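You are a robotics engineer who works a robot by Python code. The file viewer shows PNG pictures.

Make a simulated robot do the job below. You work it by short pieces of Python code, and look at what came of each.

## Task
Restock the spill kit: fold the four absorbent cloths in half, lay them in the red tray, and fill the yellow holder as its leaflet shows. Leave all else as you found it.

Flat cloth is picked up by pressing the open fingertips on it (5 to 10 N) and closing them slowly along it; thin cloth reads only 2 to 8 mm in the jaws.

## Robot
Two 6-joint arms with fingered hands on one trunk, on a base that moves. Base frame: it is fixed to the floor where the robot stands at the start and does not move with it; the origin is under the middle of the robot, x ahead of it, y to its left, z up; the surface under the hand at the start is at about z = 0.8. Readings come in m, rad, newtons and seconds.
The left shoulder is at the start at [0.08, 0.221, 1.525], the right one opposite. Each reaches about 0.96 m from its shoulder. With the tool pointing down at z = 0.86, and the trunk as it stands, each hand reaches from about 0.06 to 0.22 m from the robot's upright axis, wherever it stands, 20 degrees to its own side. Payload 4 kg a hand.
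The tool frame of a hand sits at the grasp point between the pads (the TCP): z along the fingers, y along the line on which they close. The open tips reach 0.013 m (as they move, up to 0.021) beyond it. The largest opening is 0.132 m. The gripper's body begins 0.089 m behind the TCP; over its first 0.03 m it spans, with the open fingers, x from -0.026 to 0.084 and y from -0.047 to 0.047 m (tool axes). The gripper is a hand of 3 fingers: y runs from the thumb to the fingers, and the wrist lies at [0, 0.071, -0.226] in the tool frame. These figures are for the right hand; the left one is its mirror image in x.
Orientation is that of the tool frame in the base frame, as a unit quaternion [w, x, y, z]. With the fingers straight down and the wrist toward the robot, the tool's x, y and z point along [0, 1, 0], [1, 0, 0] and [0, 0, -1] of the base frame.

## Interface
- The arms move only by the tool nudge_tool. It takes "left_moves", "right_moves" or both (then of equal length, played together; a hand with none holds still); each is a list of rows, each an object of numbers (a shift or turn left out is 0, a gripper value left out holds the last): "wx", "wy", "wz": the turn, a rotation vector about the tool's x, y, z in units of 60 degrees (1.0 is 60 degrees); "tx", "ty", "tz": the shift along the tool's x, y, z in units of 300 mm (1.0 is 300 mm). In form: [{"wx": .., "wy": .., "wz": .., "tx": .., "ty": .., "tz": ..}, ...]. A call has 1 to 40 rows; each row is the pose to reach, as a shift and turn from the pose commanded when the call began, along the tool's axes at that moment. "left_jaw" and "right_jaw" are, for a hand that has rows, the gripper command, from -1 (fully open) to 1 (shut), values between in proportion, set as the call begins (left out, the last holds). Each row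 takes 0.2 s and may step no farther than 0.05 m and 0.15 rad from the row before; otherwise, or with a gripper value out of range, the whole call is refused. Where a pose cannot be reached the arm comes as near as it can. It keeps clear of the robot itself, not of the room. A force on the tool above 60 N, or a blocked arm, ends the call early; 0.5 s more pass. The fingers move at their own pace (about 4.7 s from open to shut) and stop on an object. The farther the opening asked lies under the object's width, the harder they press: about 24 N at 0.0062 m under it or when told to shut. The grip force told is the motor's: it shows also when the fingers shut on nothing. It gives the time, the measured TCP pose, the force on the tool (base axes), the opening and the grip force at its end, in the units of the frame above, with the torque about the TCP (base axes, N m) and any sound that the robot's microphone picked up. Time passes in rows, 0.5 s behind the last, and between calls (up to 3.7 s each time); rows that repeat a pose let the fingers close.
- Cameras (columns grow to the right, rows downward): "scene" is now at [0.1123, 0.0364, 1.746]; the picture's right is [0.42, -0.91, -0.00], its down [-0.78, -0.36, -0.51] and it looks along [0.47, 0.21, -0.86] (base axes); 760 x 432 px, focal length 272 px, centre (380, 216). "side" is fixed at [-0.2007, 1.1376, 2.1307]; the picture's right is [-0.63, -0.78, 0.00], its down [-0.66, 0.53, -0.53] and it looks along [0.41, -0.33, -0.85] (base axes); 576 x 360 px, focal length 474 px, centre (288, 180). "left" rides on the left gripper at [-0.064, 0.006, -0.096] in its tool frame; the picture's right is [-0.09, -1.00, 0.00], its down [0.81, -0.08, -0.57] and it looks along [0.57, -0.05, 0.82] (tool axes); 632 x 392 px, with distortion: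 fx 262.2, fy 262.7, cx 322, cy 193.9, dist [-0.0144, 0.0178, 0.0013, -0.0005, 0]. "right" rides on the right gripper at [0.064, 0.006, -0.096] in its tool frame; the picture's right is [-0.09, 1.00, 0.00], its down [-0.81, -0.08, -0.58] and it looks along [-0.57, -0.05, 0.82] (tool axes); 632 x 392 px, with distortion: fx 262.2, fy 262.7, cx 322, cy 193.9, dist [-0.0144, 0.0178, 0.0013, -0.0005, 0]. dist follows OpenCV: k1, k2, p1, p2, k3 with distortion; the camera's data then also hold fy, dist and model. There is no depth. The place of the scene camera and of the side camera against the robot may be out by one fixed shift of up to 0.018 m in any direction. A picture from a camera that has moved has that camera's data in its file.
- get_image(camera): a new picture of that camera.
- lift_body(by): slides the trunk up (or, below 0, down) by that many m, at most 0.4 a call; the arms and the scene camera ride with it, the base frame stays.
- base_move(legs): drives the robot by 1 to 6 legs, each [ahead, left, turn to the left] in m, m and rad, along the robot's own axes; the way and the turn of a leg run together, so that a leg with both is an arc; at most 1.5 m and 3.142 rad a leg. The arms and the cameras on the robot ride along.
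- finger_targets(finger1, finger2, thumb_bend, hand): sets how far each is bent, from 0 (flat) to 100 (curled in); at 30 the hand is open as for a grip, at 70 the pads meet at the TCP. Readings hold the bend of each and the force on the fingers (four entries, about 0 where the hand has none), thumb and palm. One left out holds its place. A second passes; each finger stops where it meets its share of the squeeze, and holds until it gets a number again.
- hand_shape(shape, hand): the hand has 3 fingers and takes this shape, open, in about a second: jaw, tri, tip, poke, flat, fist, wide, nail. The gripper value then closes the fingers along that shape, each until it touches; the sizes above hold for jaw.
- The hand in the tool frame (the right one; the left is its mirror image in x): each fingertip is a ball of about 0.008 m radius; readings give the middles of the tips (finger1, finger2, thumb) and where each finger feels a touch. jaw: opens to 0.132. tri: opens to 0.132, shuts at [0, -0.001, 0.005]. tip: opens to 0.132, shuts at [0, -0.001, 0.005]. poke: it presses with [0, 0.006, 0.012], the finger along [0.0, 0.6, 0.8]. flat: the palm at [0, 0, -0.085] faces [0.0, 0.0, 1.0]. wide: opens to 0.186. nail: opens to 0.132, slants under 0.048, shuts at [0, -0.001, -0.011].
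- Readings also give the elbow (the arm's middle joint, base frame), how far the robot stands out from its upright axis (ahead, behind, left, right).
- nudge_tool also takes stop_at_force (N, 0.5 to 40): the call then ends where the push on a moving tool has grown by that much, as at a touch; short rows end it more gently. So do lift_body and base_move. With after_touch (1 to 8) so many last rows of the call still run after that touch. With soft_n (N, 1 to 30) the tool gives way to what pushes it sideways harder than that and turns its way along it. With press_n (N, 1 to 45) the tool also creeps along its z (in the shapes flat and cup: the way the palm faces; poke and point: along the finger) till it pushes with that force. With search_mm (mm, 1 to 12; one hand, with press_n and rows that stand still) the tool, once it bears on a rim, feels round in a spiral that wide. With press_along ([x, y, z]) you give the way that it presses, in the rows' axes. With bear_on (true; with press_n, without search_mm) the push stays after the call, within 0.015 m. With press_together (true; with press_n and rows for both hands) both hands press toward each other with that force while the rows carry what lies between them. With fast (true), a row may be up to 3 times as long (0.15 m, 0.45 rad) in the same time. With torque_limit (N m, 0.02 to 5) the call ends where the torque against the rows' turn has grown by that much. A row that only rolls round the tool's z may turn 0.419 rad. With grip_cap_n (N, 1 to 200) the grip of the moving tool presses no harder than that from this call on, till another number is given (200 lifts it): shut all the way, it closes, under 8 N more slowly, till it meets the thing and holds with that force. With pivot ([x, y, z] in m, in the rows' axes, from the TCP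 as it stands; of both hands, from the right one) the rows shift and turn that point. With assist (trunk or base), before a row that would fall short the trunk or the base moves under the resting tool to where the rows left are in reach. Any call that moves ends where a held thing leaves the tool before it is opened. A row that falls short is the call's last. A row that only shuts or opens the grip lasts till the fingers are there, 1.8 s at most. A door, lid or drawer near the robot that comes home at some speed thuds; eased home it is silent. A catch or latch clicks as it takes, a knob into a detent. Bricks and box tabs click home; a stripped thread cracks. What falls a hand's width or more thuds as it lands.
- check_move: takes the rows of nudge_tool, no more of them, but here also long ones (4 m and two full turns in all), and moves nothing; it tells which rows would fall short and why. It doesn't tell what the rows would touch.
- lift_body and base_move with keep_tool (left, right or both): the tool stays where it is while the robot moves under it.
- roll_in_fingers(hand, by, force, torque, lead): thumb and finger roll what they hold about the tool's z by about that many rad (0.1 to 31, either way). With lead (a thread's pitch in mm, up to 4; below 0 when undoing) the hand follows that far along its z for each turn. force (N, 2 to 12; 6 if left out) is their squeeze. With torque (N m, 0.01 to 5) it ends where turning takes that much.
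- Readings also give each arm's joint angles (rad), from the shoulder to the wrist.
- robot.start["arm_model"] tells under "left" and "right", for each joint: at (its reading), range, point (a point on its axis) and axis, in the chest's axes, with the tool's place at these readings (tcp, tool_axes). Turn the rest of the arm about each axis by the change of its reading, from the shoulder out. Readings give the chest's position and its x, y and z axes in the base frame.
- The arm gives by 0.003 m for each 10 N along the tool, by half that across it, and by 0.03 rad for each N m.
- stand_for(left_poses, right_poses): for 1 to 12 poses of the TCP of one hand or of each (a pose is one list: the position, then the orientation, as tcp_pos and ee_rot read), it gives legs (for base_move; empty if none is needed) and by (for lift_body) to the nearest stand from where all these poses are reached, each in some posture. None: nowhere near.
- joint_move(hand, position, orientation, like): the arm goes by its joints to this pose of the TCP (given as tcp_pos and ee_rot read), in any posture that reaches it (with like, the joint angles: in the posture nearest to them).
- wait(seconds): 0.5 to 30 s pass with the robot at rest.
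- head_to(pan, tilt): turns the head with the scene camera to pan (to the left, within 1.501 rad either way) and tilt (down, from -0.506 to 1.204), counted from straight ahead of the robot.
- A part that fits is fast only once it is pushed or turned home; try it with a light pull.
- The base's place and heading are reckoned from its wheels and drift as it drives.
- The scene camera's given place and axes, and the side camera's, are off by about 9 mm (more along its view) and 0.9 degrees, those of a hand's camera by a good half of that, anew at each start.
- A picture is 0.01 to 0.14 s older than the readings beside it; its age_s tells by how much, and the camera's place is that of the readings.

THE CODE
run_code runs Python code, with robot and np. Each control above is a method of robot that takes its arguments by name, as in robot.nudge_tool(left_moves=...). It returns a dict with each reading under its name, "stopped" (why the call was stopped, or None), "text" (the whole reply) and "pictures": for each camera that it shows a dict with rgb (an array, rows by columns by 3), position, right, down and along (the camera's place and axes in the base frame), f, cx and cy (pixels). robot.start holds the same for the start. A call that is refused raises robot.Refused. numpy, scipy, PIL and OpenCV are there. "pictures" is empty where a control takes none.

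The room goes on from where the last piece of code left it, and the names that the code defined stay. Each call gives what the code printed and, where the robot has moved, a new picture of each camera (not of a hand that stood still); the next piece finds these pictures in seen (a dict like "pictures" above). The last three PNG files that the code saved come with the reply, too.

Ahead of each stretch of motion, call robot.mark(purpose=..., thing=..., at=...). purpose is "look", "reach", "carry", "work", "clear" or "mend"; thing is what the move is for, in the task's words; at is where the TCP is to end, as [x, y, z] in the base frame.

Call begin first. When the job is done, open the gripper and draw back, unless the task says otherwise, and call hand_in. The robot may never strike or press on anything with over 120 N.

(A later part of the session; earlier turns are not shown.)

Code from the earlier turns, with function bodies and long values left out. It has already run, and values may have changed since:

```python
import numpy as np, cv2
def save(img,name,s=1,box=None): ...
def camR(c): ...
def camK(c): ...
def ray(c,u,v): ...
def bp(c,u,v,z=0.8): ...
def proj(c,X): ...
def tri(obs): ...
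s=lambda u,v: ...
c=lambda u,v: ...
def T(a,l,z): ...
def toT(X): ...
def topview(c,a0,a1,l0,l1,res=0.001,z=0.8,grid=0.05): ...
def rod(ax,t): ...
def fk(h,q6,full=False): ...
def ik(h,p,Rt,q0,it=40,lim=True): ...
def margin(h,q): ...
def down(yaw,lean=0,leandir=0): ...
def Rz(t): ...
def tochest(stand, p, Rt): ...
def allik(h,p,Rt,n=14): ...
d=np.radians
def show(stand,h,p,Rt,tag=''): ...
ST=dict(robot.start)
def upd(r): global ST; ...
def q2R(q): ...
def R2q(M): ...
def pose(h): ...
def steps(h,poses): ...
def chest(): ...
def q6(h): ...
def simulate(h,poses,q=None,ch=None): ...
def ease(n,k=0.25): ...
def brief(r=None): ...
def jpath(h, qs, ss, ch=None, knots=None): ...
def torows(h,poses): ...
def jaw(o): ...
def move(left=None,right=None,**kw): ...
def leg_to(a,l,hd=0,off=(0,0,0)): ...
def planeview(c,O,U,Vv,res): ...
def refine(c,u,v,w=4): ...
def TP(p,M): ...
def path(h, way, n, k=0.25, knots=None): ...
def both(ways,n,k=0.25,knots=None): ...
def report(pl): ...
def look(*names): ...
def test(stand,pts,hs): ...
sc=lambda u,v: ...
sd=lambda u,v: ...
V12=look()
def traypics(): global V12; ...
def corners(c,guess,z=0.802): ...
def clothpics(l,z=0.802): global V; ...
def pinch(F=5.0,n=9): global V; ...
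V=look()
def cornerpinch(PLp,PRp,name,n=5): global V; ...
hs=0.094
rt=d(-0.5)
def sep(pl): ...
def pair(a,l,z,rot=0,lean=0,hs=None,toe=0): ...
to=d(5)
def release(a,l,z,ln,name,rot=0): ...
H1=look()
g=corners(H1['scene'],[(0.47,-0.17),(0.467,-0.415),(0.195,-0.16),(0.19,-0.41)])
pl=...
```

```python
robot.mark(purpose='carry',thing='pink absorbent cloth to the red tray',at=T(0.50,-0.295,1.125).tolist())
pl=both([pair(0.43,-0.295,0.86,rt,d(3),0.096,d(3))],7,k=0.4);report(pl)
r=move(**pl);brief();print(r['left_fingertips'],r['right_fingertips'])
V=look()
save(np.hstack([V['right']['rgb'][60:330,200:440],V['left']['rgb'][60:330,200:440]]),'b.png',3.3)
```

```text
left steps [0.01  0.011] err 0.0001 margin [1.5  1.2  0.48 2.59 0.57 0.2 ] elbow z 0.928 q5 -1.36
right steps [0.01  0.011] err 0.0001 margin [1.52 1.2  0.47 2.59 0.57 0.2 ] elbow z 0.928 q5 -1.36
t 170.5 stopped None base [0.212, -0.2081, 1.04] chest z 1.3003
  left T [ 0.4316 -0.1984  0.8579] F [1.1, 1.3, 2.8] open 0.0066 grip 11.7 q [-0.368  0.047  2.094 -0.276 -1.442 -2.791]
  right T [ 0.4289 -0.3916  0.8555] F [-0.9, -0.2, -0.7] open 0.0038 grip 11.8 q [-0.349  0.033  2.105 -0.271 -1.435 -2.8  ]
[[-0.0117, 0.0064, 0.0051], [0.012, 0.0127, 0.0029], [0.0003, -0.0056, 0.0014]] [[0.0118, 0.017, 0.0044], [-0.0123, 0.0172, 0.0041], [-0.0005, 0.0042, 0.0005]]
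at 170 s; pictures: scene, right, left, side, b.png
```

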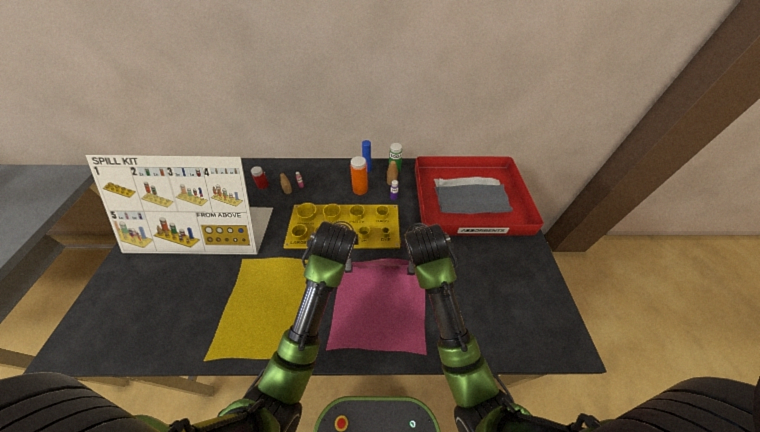

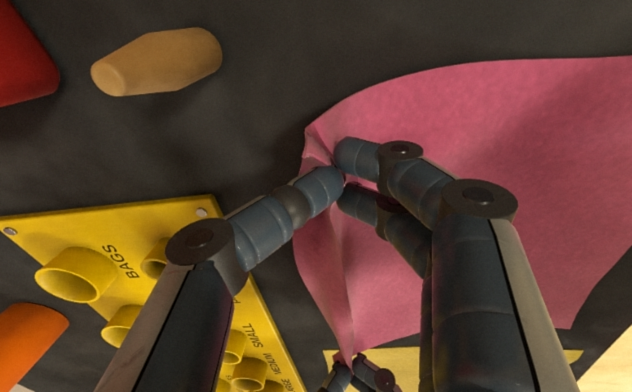

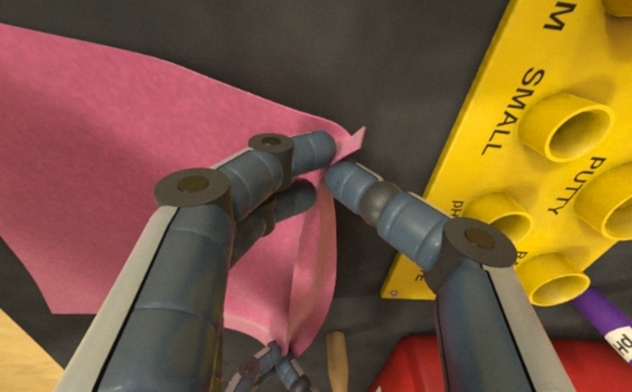

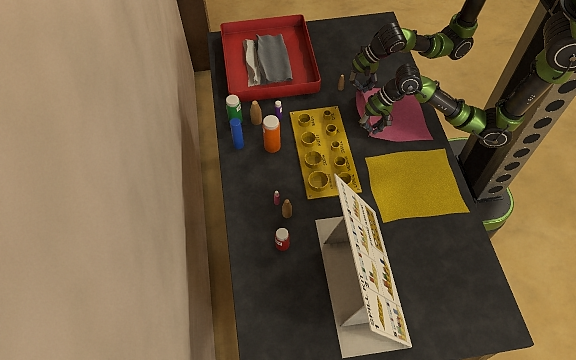

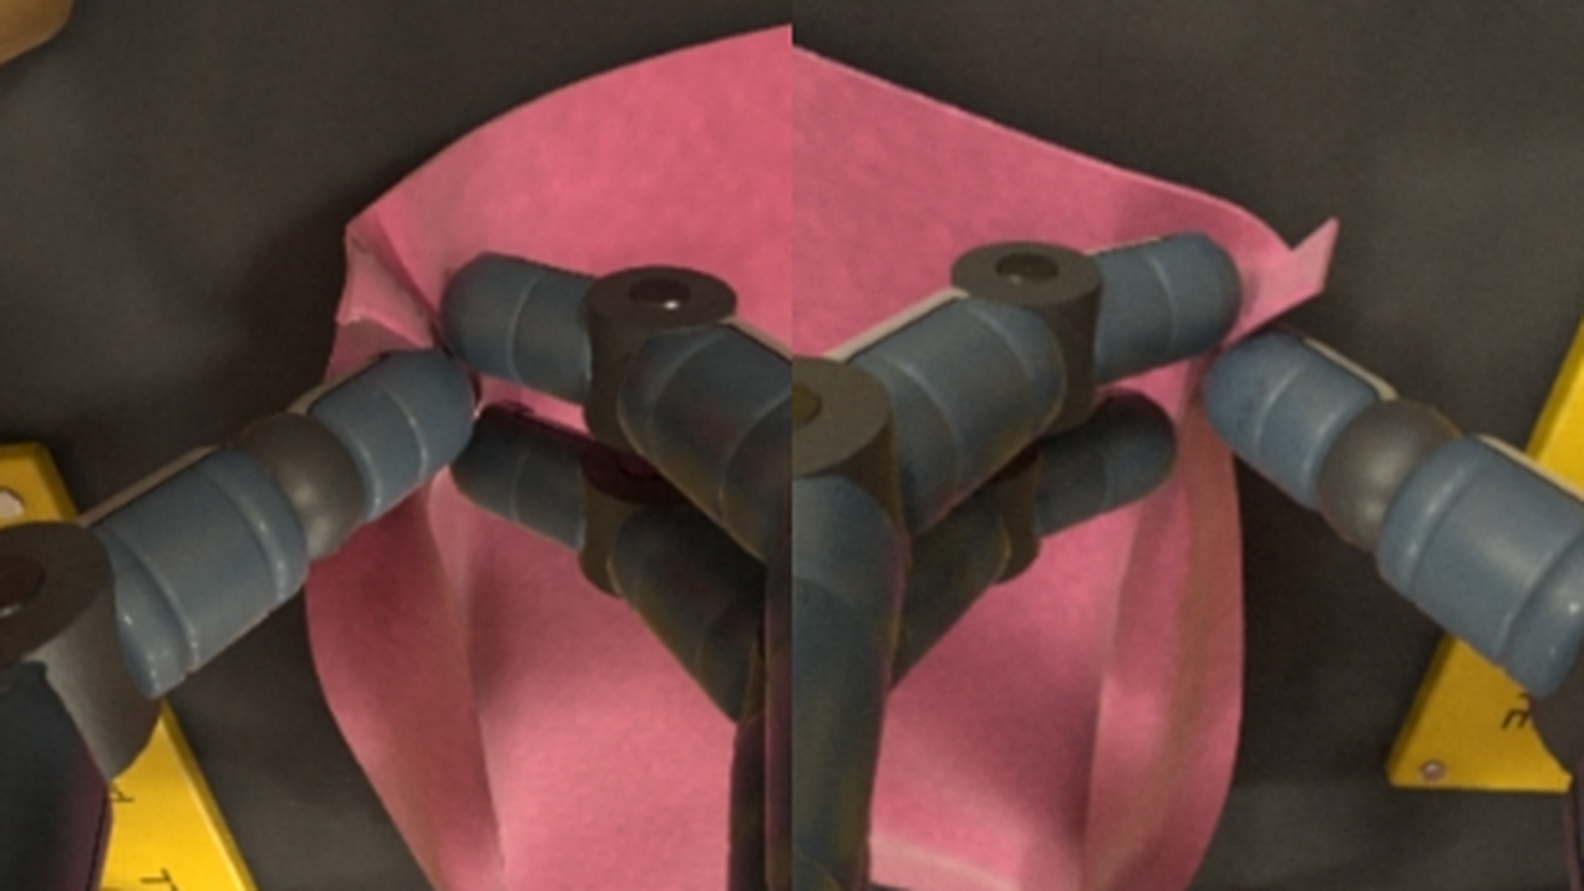

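```python
pl=both([pair(0.42,-0.295,0.99,rt,d(15),0.095,to),pair(0.49,-0.297,1.15,rt,d(28),0.094,to)],17,k=0.3);report(pl)
r=move(**pl);brief();print(r['left_fingertips'],r['right_fingertips'])
V=look()
save(np.hstack([V['right']['rgb'][60:330,200:440],V['left']['rgb'][60:330,200:440]]),'b.png',3.3)
```

```text
left steps [0.024 0.038] err 0.0 margin [1.42 1.2  0.13 2.42 0.28 0.02] elbow z 0.928 q5 -1.44
right steps [0.024 0.038] err 0.0 margin [1.44 1.19 0.12 2.43 0.28 0.01] elbow z 0.927 q5 -1.44
t 174.4 stopped None base [0.212, -0.2081, 1.04] chest z 1.3003
  left T [ 0.4904 -0.2026  1.1501] F [1.4, 1.5, 4.3] open 0.0032 grip 12.6 q [-0.419  0.524  2.375 -0.443 -1.735 -2.986]
  right T [ 0.4884 -0.3907  1.15  ] F [0.0, -0.3, 0.0] open 0.0032 grip 12.0 q [-0.391  0.518  2.391 -0.428 -1.745 -2.991]
[[-0.0116, 0.0059, 0.0052], [0.0126, 0.0114, 0.0027], [0.0003, -0.0056, 0.0014]] [[0.0118, 0.017, 0.0044], [-0.0117, 0.0168, 0.0036], [-0.0005, 0.0042, 0.0005]]
at 175 s; pictures: scene, right, left, side, b.png
```

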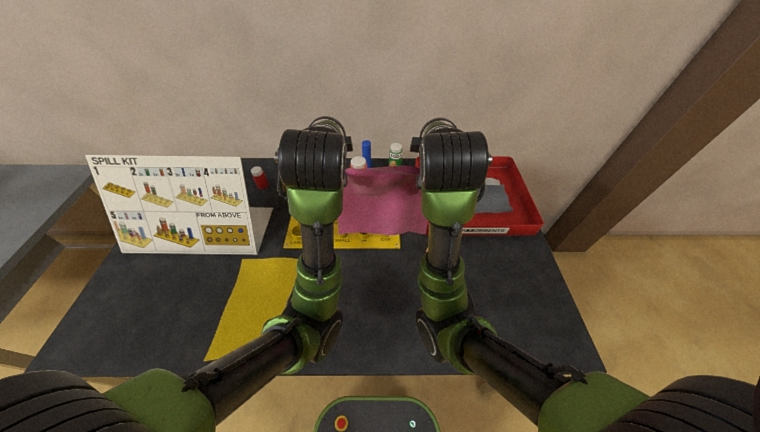

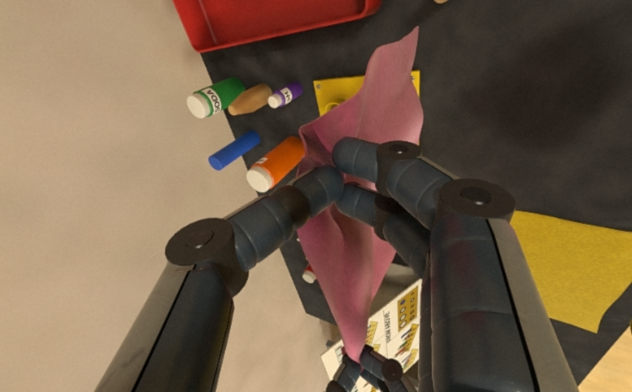

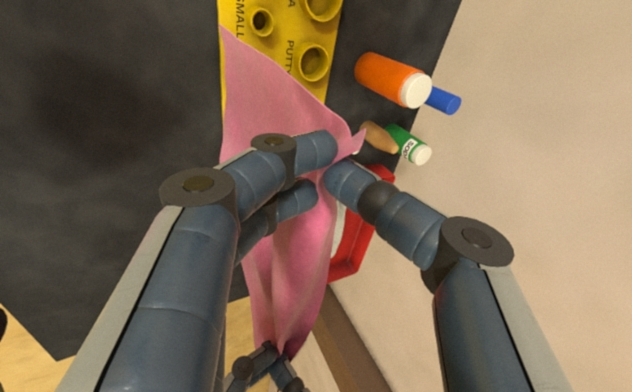

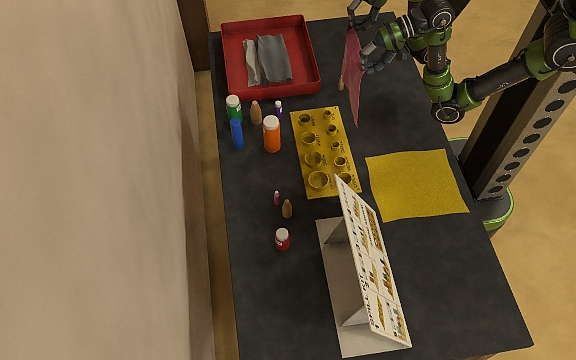

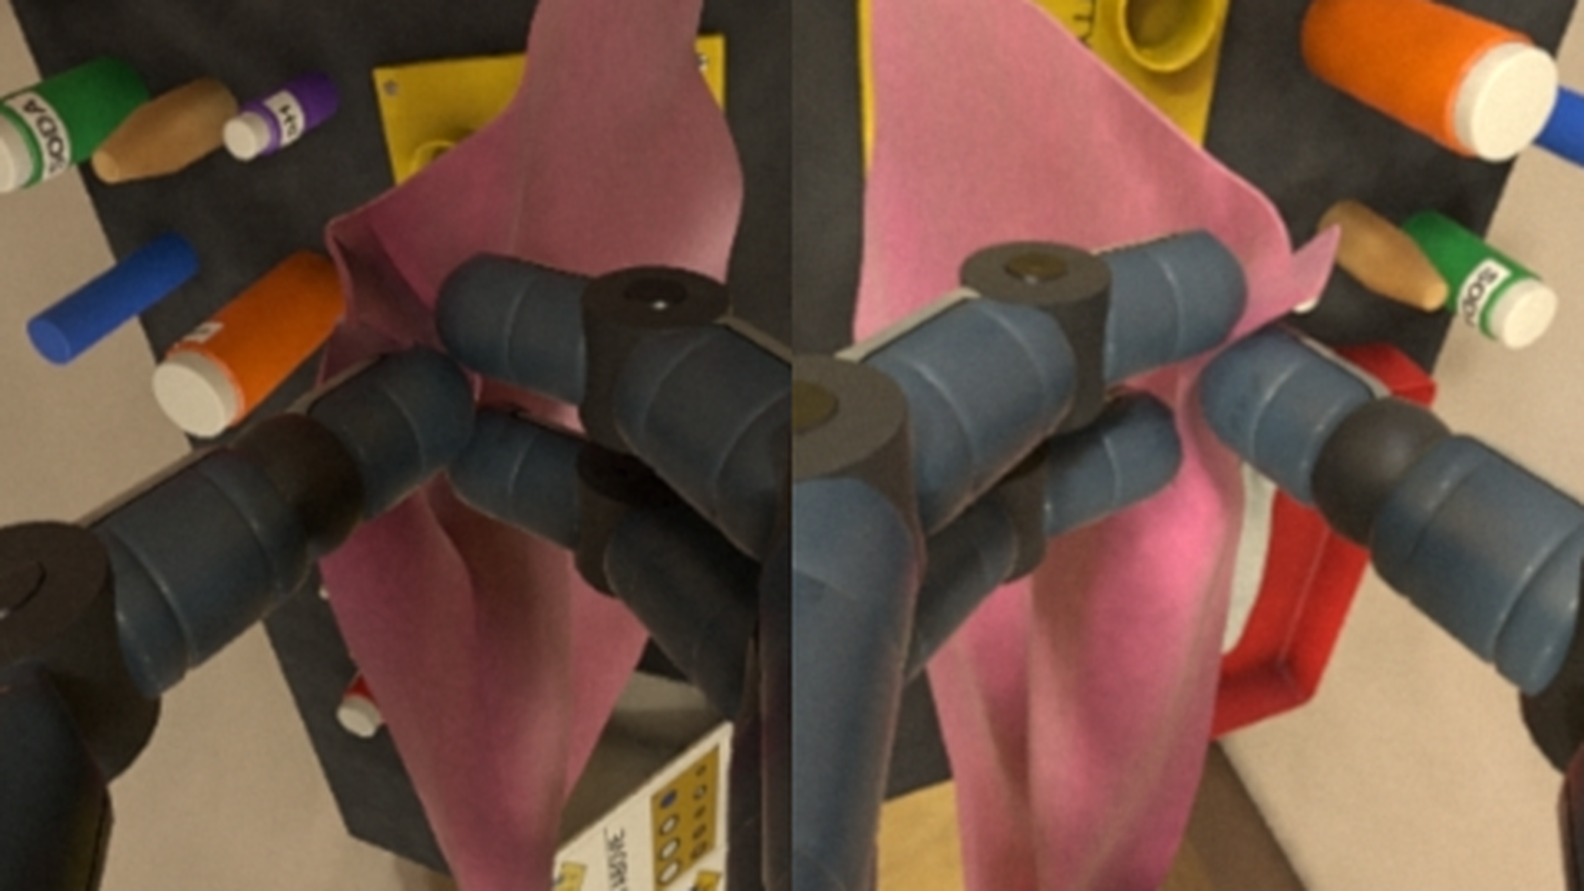

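```python
H3=V
robot.mark(purpose='carry',thing='pink absorbent cloth to the red tray',at=T(0.755,-0.636,1.10).tolist())
r=upd(robot.base_move(legs=[[0.0,-0.325,0.0]]));brief()
if r['stopped'] is None:
    tl=-0.636
    pl=both([pair(0.64,tl+0.004,1.15,0,d(28),hs,to),pair(0.73,tl,1.13,0,d(26),hs,to),pair(0.755,tl,1.10,0,d(25),hs,to)],17,k=0.35);report(pl)
    r=move(**pl);brief();print(r['left_fingertips'],r['right_fingertips']);traypics()
```

```text
t 177.5 stopped None base [0.5018, -0.3759, 1.05] chest z 1.3003
  left T [ 0.4882 -0.5309  1.1497] F [1.5, 2.3, 4.6] open 0.0032 grip 11.6 q [-0.419  0.524  2.374 -0.443 -1.733 -2.985]
  right T [ 0.4876 -0.7192  1.1501] F [0.6, -0.8, 0.1] open 0.0032 grip 11.6 q [-0.389  0.518  2.391 -0.426 -1.744 -2.991]
left steps [0.024 0.011] err 0.0001 margin [1.46 1.27 0.22 2.43 0.29 0.02] elbow z 0.996 q5 -1.13
right steps [0.024 0.011] err 0.0001 margin [1.49 1.29 0.21 2.45 0.28 0.02] elbow z 0.995 q5 -1.14
t 181.4 stopped None base [0.502, -0.376, 1.05] chest z 1.3003
  left T [ 0.7552 -0.544   1.1003] F [1.6, 1.8, 5.0] open 0.0032 grip 12.6 q [-0.253  0.883  1.368 -0.311 -1.15  -2.84 ]
  right T [ 0.7551 -0.7321  1.1002] F [0.4, -1.1, 0.3] open 0.0032 grip 12.0 q [-0.197  0.86   1.412 -0.264 -1.157 -2.88 ]
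[[-0.0116, 0.0059, 0.0052], [0.0126, 0.0114, 0.0027], [0.0003, -0.0056, 0.0014]] [[0.0118, 0.017, 0.0044], [-0.0117, 0.0168, 0.0036], [-0.0005, 0.0042, 0.0005]]
at 182 s; pictures: scene, right, left, side, a.png, b.png
```

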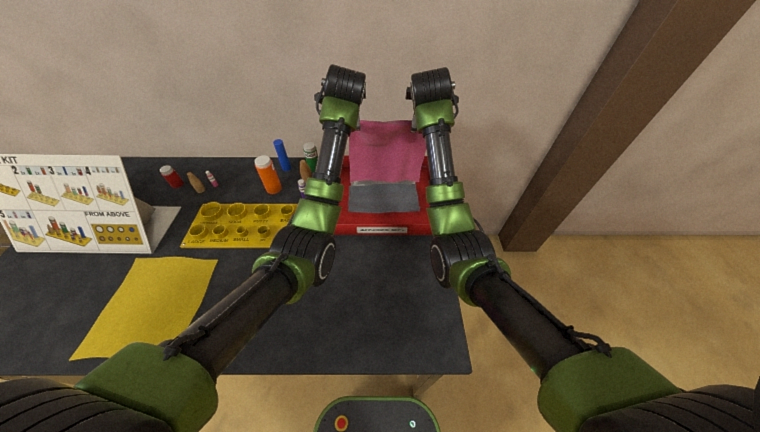

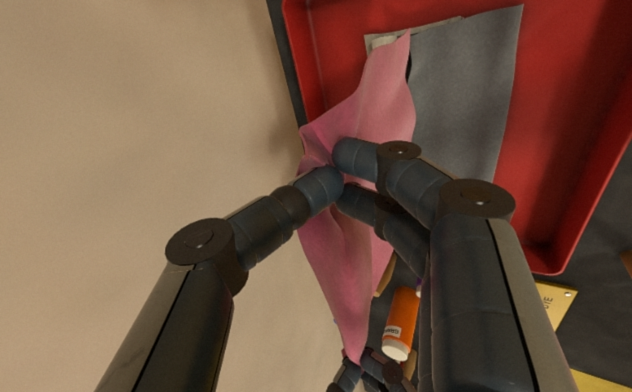

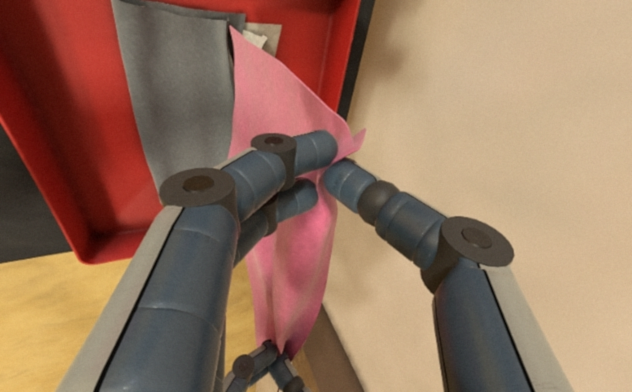

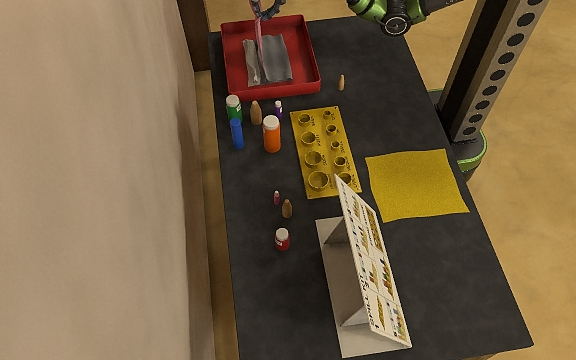

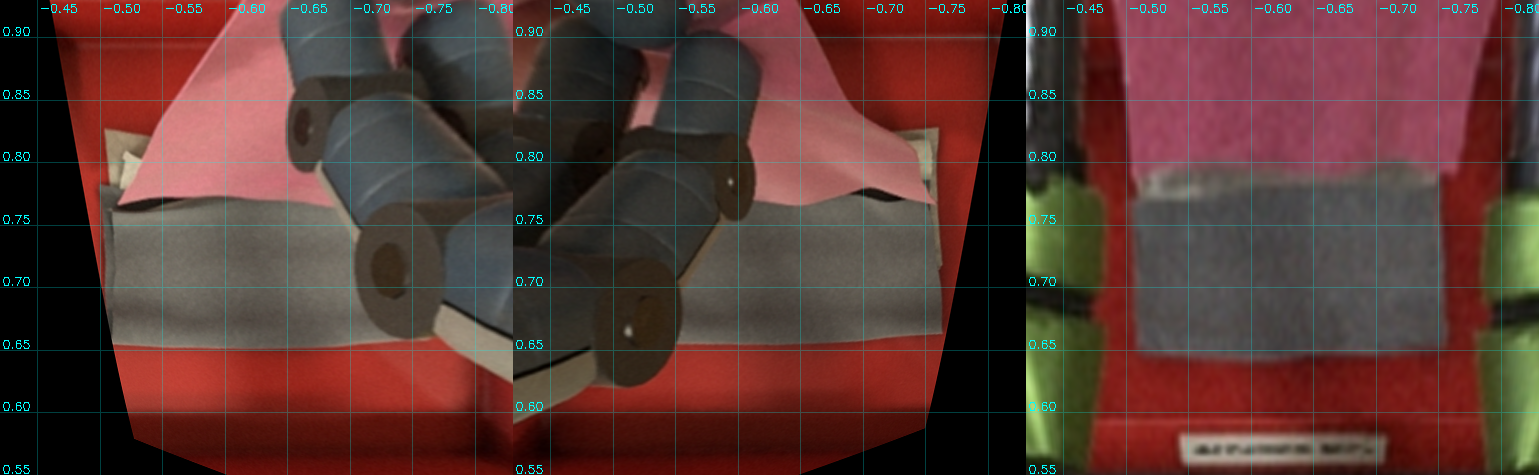

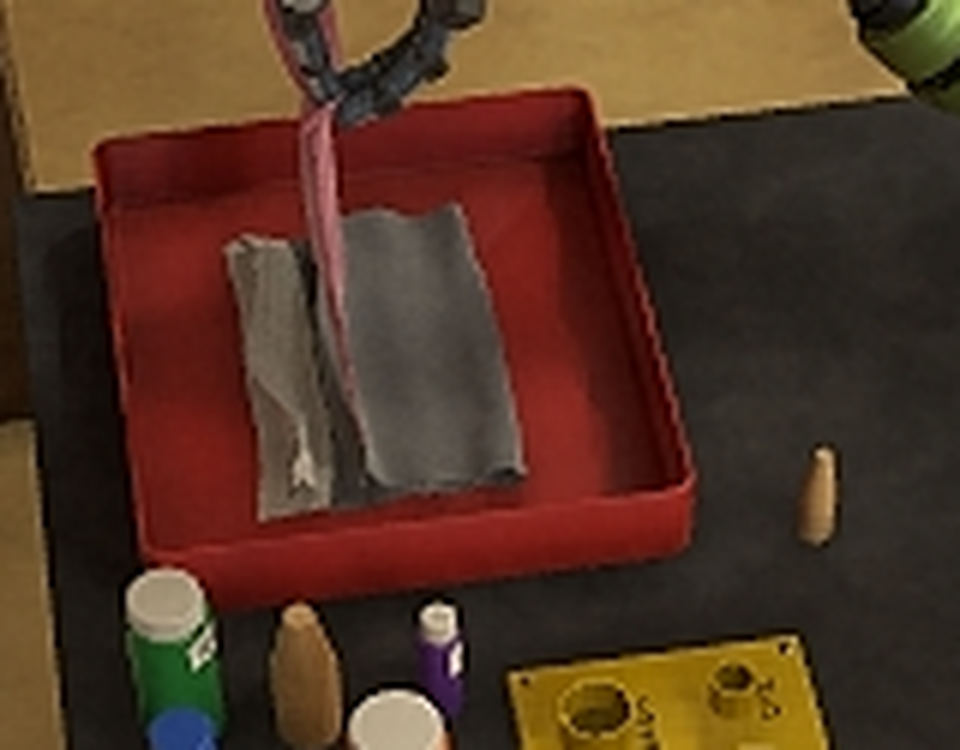

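```python
tl=-0.630
robot.mark(purpose='work',thing='pink absorbent cloth: lay its first half in the red tray',at=T(0.596,tl,0.908).tolist())
pl=both([pair(0.749,tl,1.087,0,d(25),hs,to),pair(0.736,tl,1.07,0,d(25),hs,to),pair(0.672,tl,1.003,0,d(21),hs,to),pair(0.62,tl,0.943,0,d(17),hs,to),pair(0.597,tl,0.908,0,d(14),hs,to)],19,k=0.3);report(pl)
r=move(**pl);brief();traypics()
```

```text
left steps [0.017 0.017] err 0.0001 margin [1.58 1.28 0.84 2.55 0.79 0.16] elbow z 0.967 q5 -1.13
right steps [0.017 0.017] err 0.0001 margin [1.61 1.3  0.82 2.57 0.79 0.13] elbow z 0.965 q5 -1.14
t 186.6 stopped None base [0.502, -0.376, 1.05] chest z 1.3003
  left T [ 0.5964 -0.5373  0.9084] F [1.7, 2.6, 3.7] open 0.0032 grip 11.4 q [-0.298  0.38   1.738 -0.312 -1.227 -2.786]
  right T [ 0.5955 -0.7249  0.908 ] F [-0.4, -0.3, 0.6] open 0.0032 grip 11.9 q [-0.258  0.365  1.765 -0.276 -1.225 -2.822]
at 187 s; pictures: scene, right, left, side, a.png, b.png
```

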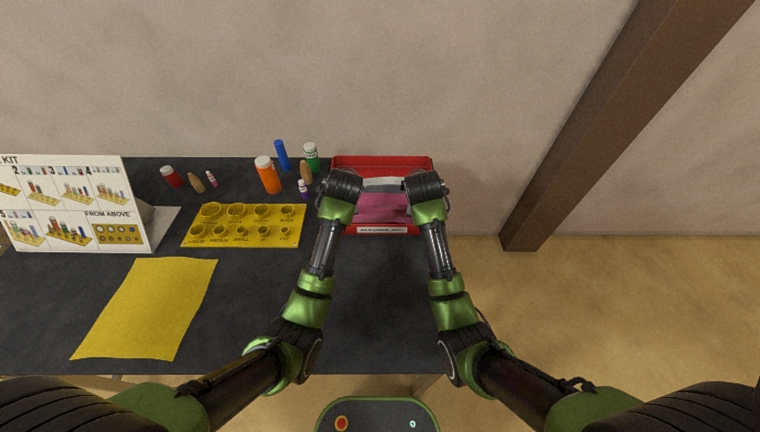

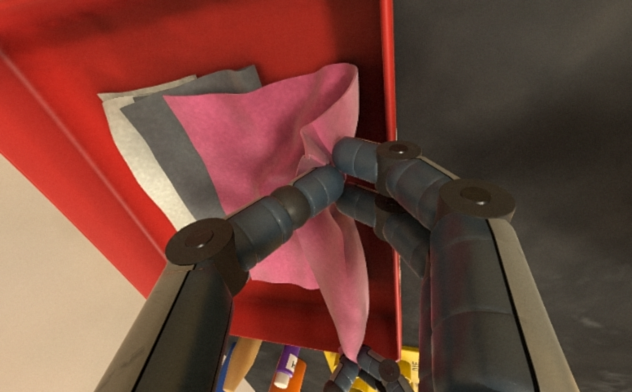

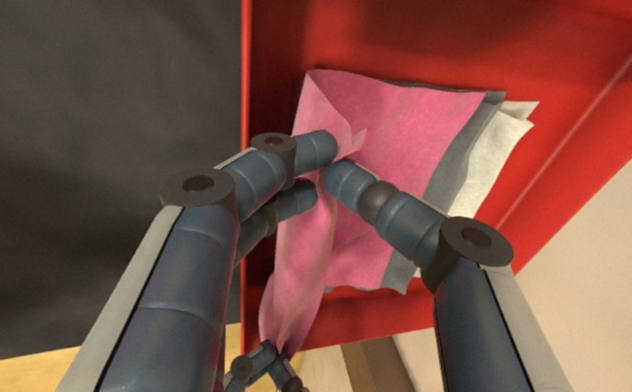

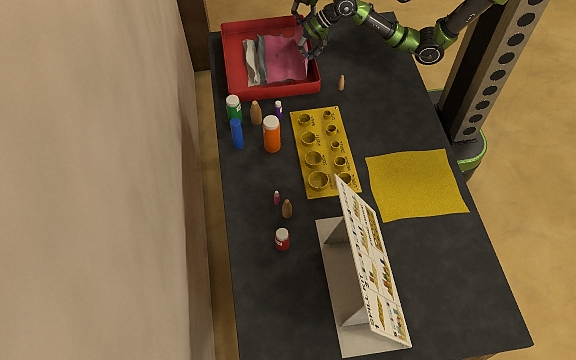

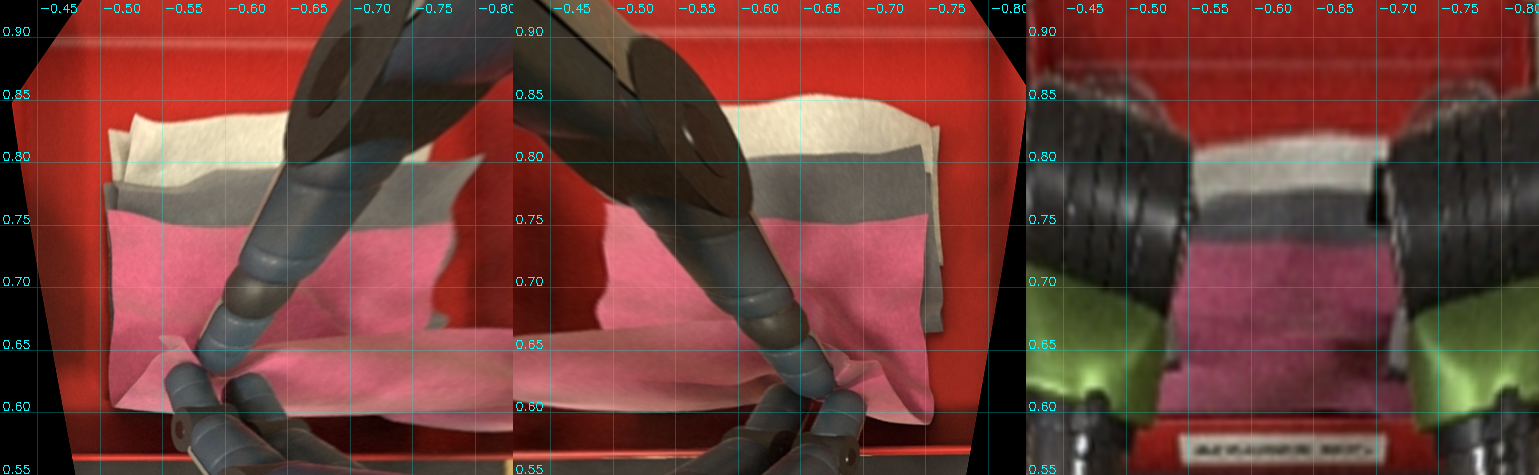

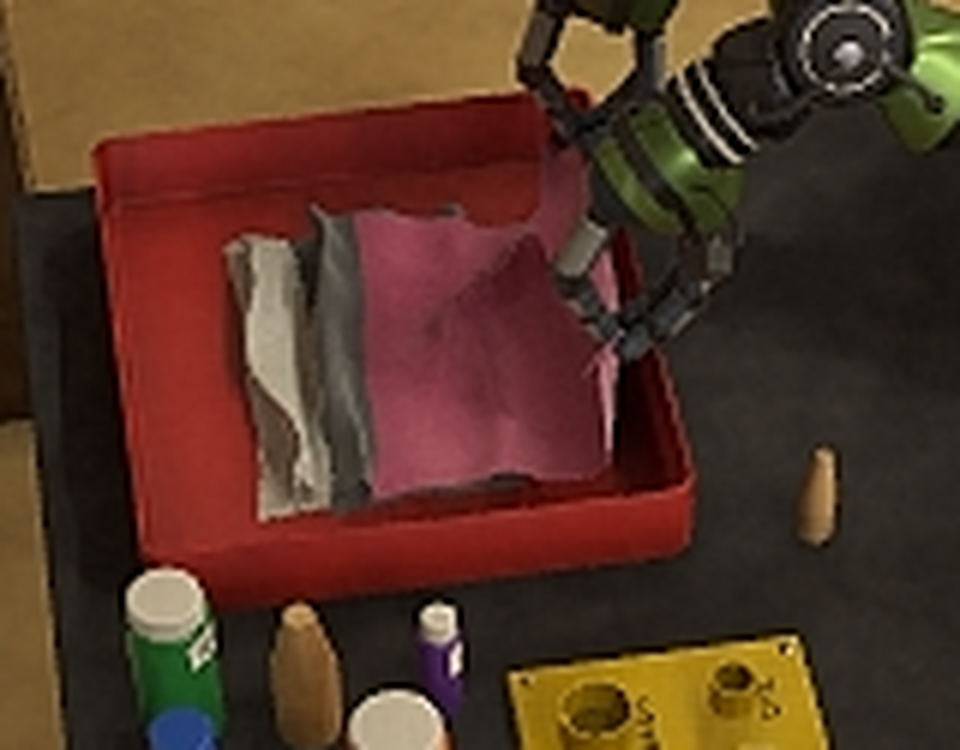

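```python
tl=-0.631
robot.mark(purpose='work',thing='pink absorbent cloth: fold the held half over',at=T(0.704,tl,0.853).tolist())
pl=both([pair(0.628,tl,0.913,0,d(14),hs,to),pair(0.67,tl,0.894,0,d(13),hs,to),pair(0.704,tl,0.854,d(-1),d(12),0.096,to)],12,k=0.25);report(pl)
r=move(**pl);brief();traypics()
```

```text
left steps [0.014 0.007] err 0.0001 margin [1.58 1.51 0.86 2.56 0.79 0.21] elbow z 0.97 q5 -0.91
right steps [0.014 0.007] err 0.0001 margin [1.61 1.53 0.83 2.57 0.79 0.18] elbow z 0.967 q5 -0.93
t 189.4 stopped None base [0.502, -0.376, 1.05] chest z 1.3003
  left T [ 0.7057 -0.535   0.8539] F [1.7, 0.8, 3.8] open 0.0032 grip 11.6 q [-0.234  0.637  1.162 -0.279 -0.925 -2.765]
  right T [ 0.7022 -0.7275  0.8541] F [-1.2, -0.8, -0.3] open 0.0032 grip 11.9 q [-0.213  0.618  1.197 -0.302 -0.951 -2.752]
at 189 s; pictures: scene, right, left, side, a.png, b.png
```

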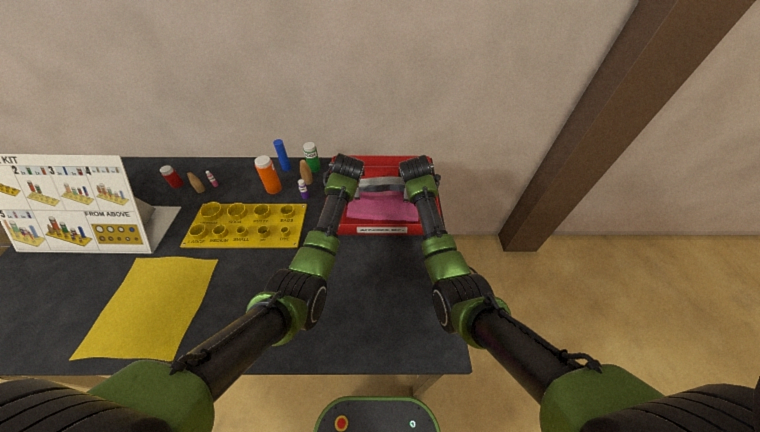

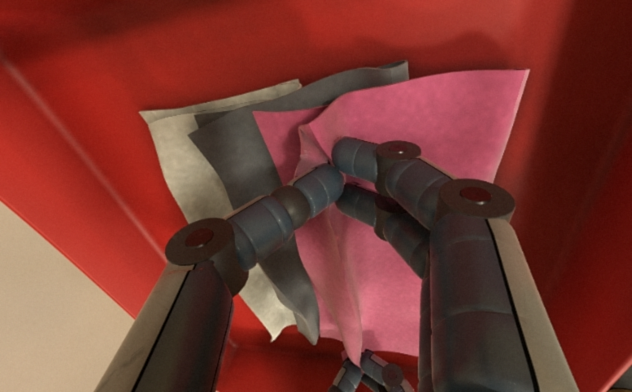

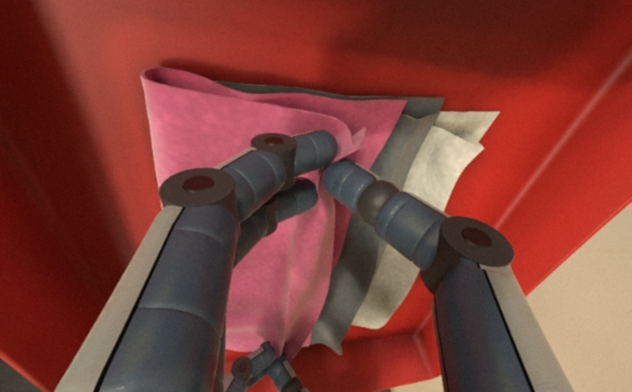

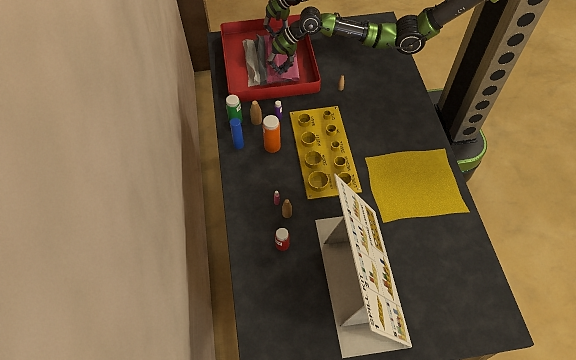

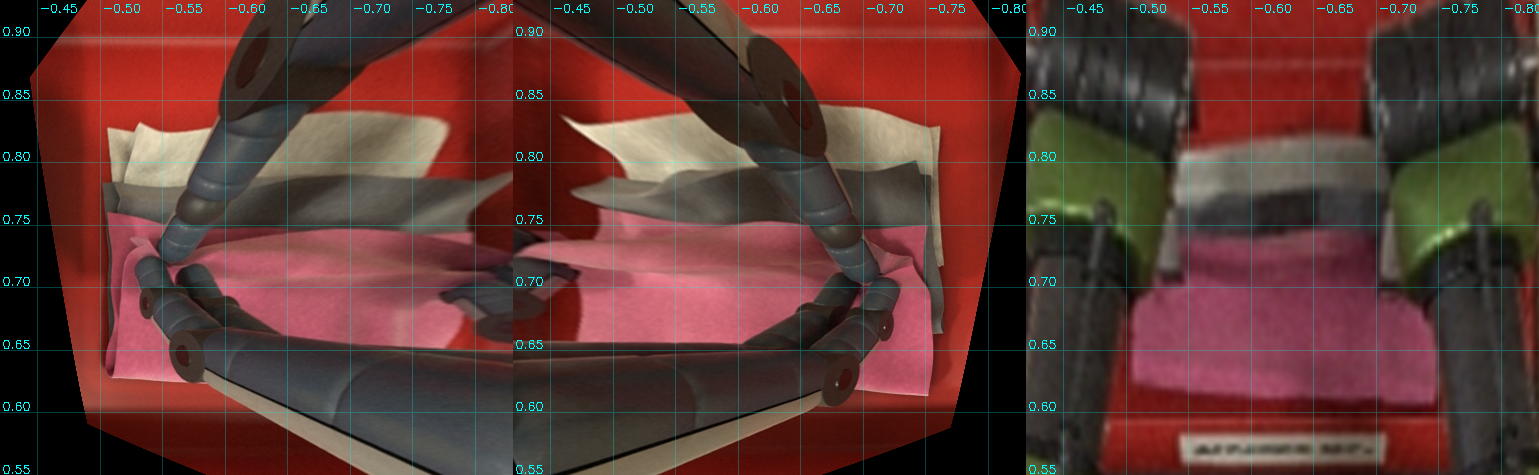

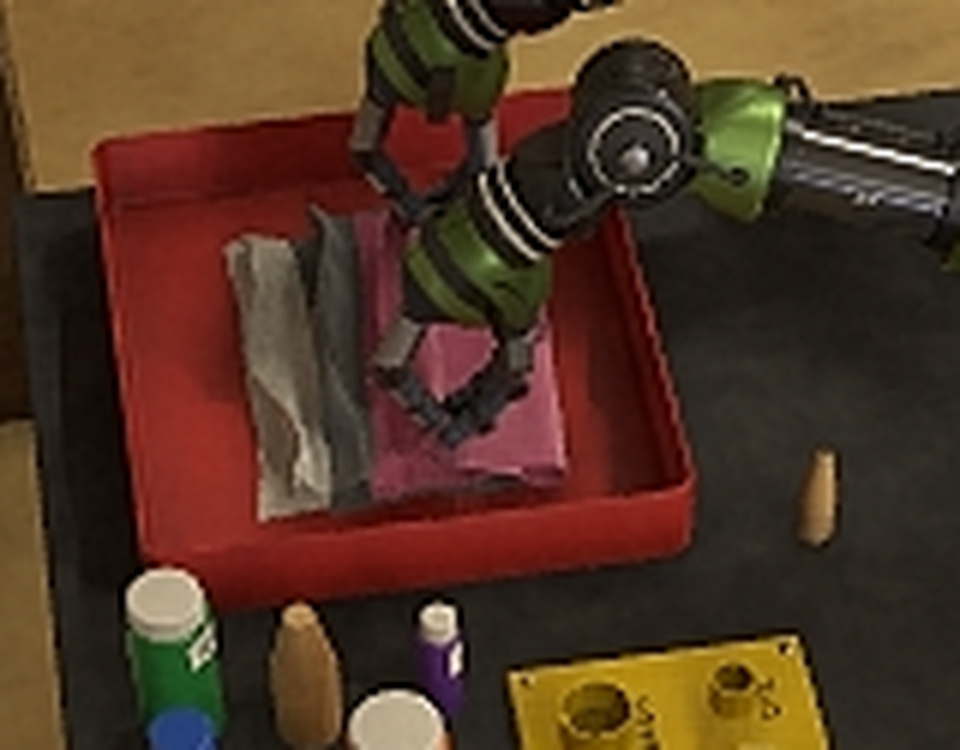

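```python
release(0.713,tl,0.853,12,'pink absorbent cloth',d(-2.5))
```

```text
left steps [0.018 0.024] err 0.0001 margin [1.64 1.47 1.03 2.59 0.71 0.15] elbow z 1.022 q5 -0.88
right steps [0.017 0.024] err 0.0 margin [1.64 1.5  1.09 2.53 0.71 0.15] elbow z 1.021 q5 -0.92
t 192.7 stopped None base [0.502, -0.376, 1.05] chest z 1.3003
  left T [ 0.6603 -0.5249  0.9502] F [0.6, 1.4, 2.5] open 0.0418 grip 0.0 q [-0.234  0.632  1.487 -0.23  -1.306 -2.859]
  right T [ 0.6602 -0.721   0.95  ] F [-0.1, -0.2, -0.5] open 0.0422 grip 0.2 q [-0.227  0.627  1.494 -0.234 -1.307 -2.855]
at 193 s; pictures: scene, right, left, side, a.png, b.png
```

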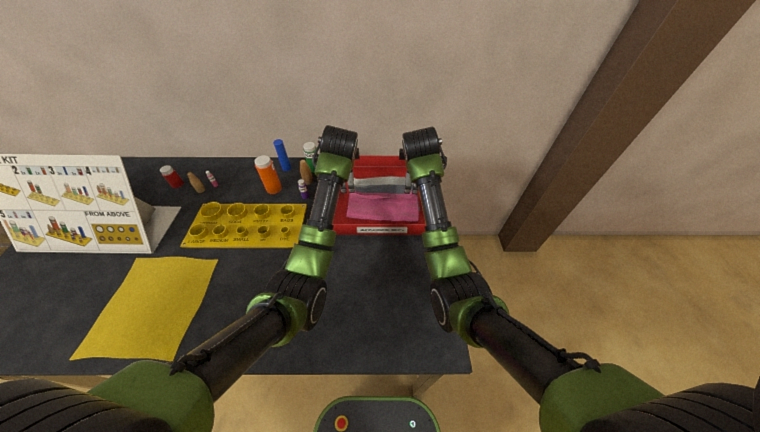

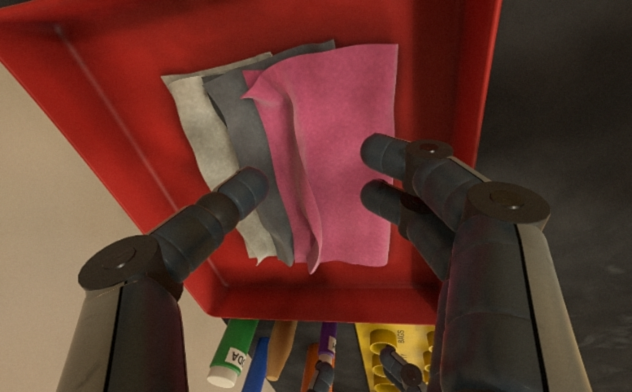

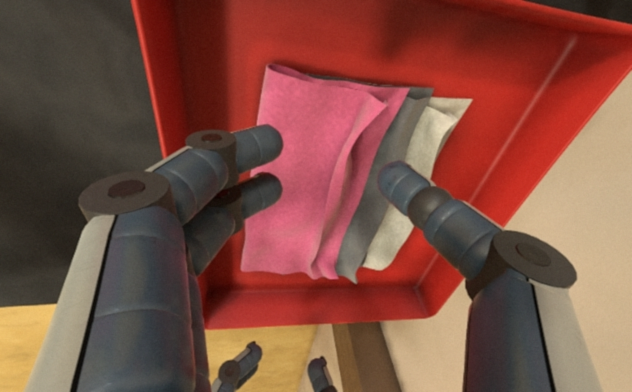

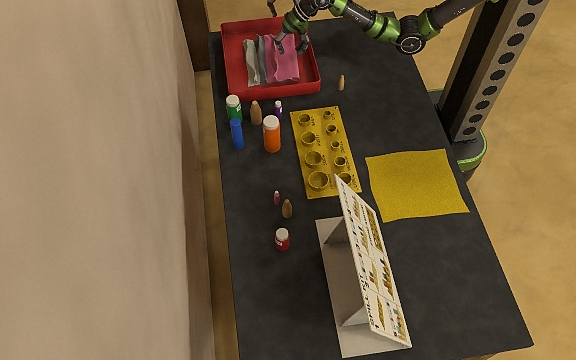

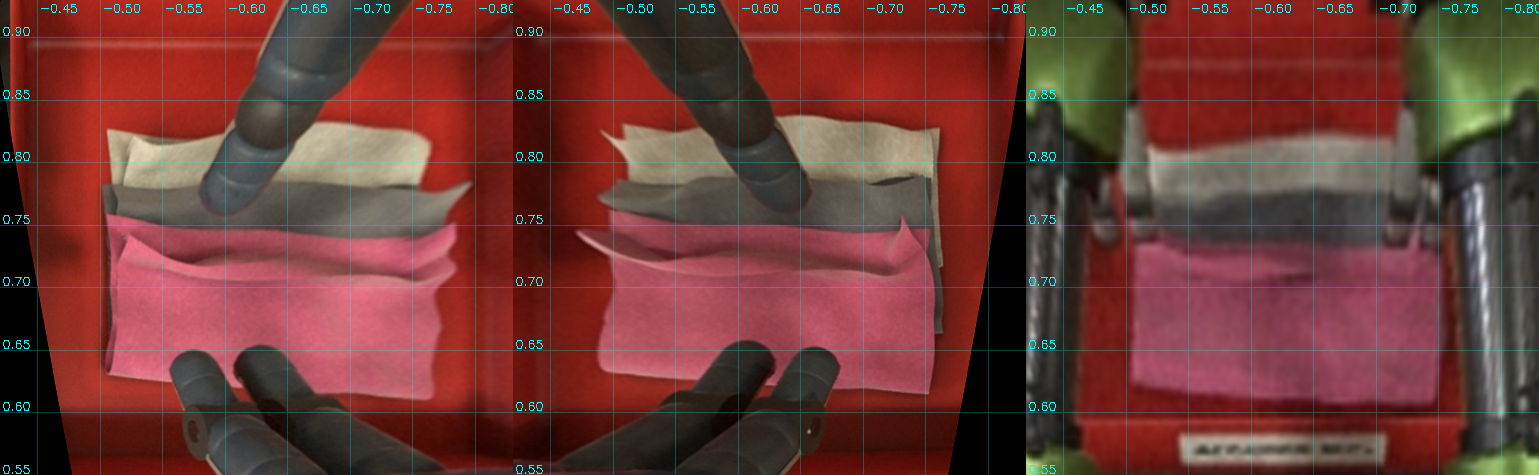

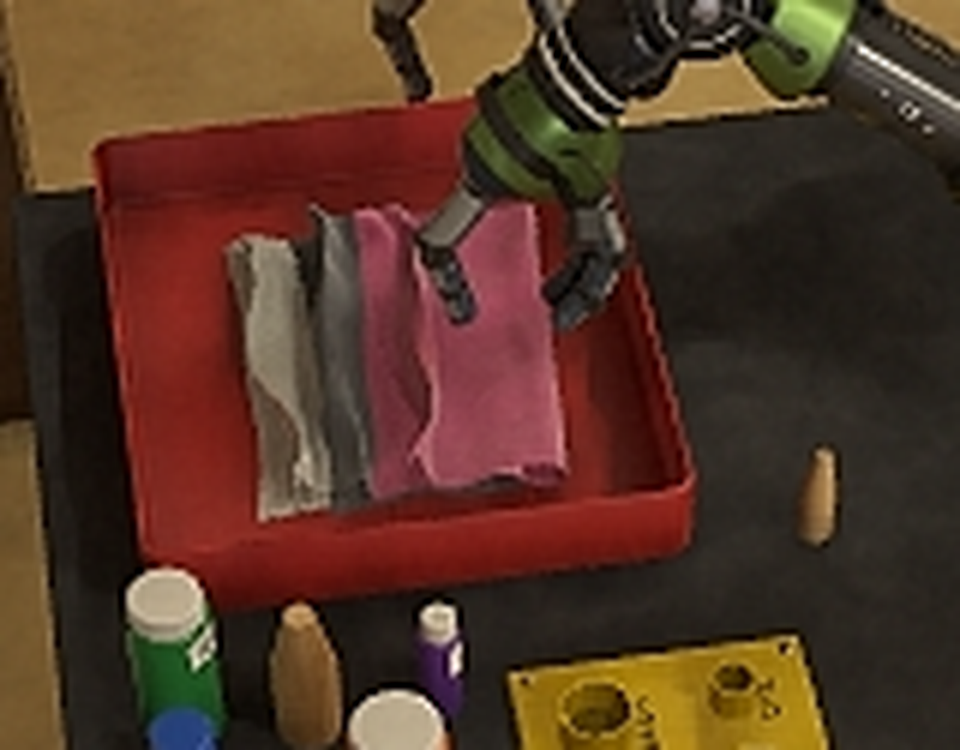

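```python
PINK=V12
robot.mark(purpose='reach',thing='yellow absorbent cloth',at=T(0.44,0.005,0.815).tolist())
pl=both([pair(0.54,-0.623,0.94,0,d(3),0.098,d(4)),pair(0.432,-0.623,0.90,0,0,0.098,d(2))],11,k=0.35);report(pl)
r=move(**pl)
r=upd(robot.base_move(legs=[[0.0,0.628,0.0]]));brief();clothpics(0.005)
g=corners(V['scene'],[(0.19,0.135),(0.187,-0.113)]);print(g)
for h,gs in (('left',(0.477,0.13)),('right',(0.474,-0.125))): print(h,corners(V[h],[gs]))
```

```text
left steps [0.029 0.022] err 0.0001 margin [1.53 1.3  0.44 2.63 0.4  0.12] elbow z 0.935 q5 -1.31
right steps [0.029 0.023] err 0.0001 margin [1.53 1.29 0.44 2.62 0.4  0.13] elbow z 0.934 q5 -1.32
t 198.9 stopped None base [-0.0503, -0.055, 1.047] chest z 1.3003
  left T [0.432  0.112  0.9012] F [0.7, 1.4, 2.5] open 0.0418 grip 0.1 q [-0.346  0.143  2.136 -0.241 -1.616 -2.855]
  right T [ 0.4321 -0.0836  0.901 ] F [-0.4, 0.1, -0.3] open 0.0424 grip 0.0 q [-0.335  0.138  2.142 -0.23  -1.614 -2.861]
[[ 0.19    0.135 ]
 [ 0.1813 -0.1036]]
left [[0.477 0.13 ]]
right [[ 0.474 -0.125]]
at 199 s; pictures: scene, right, left, side, a.png
```

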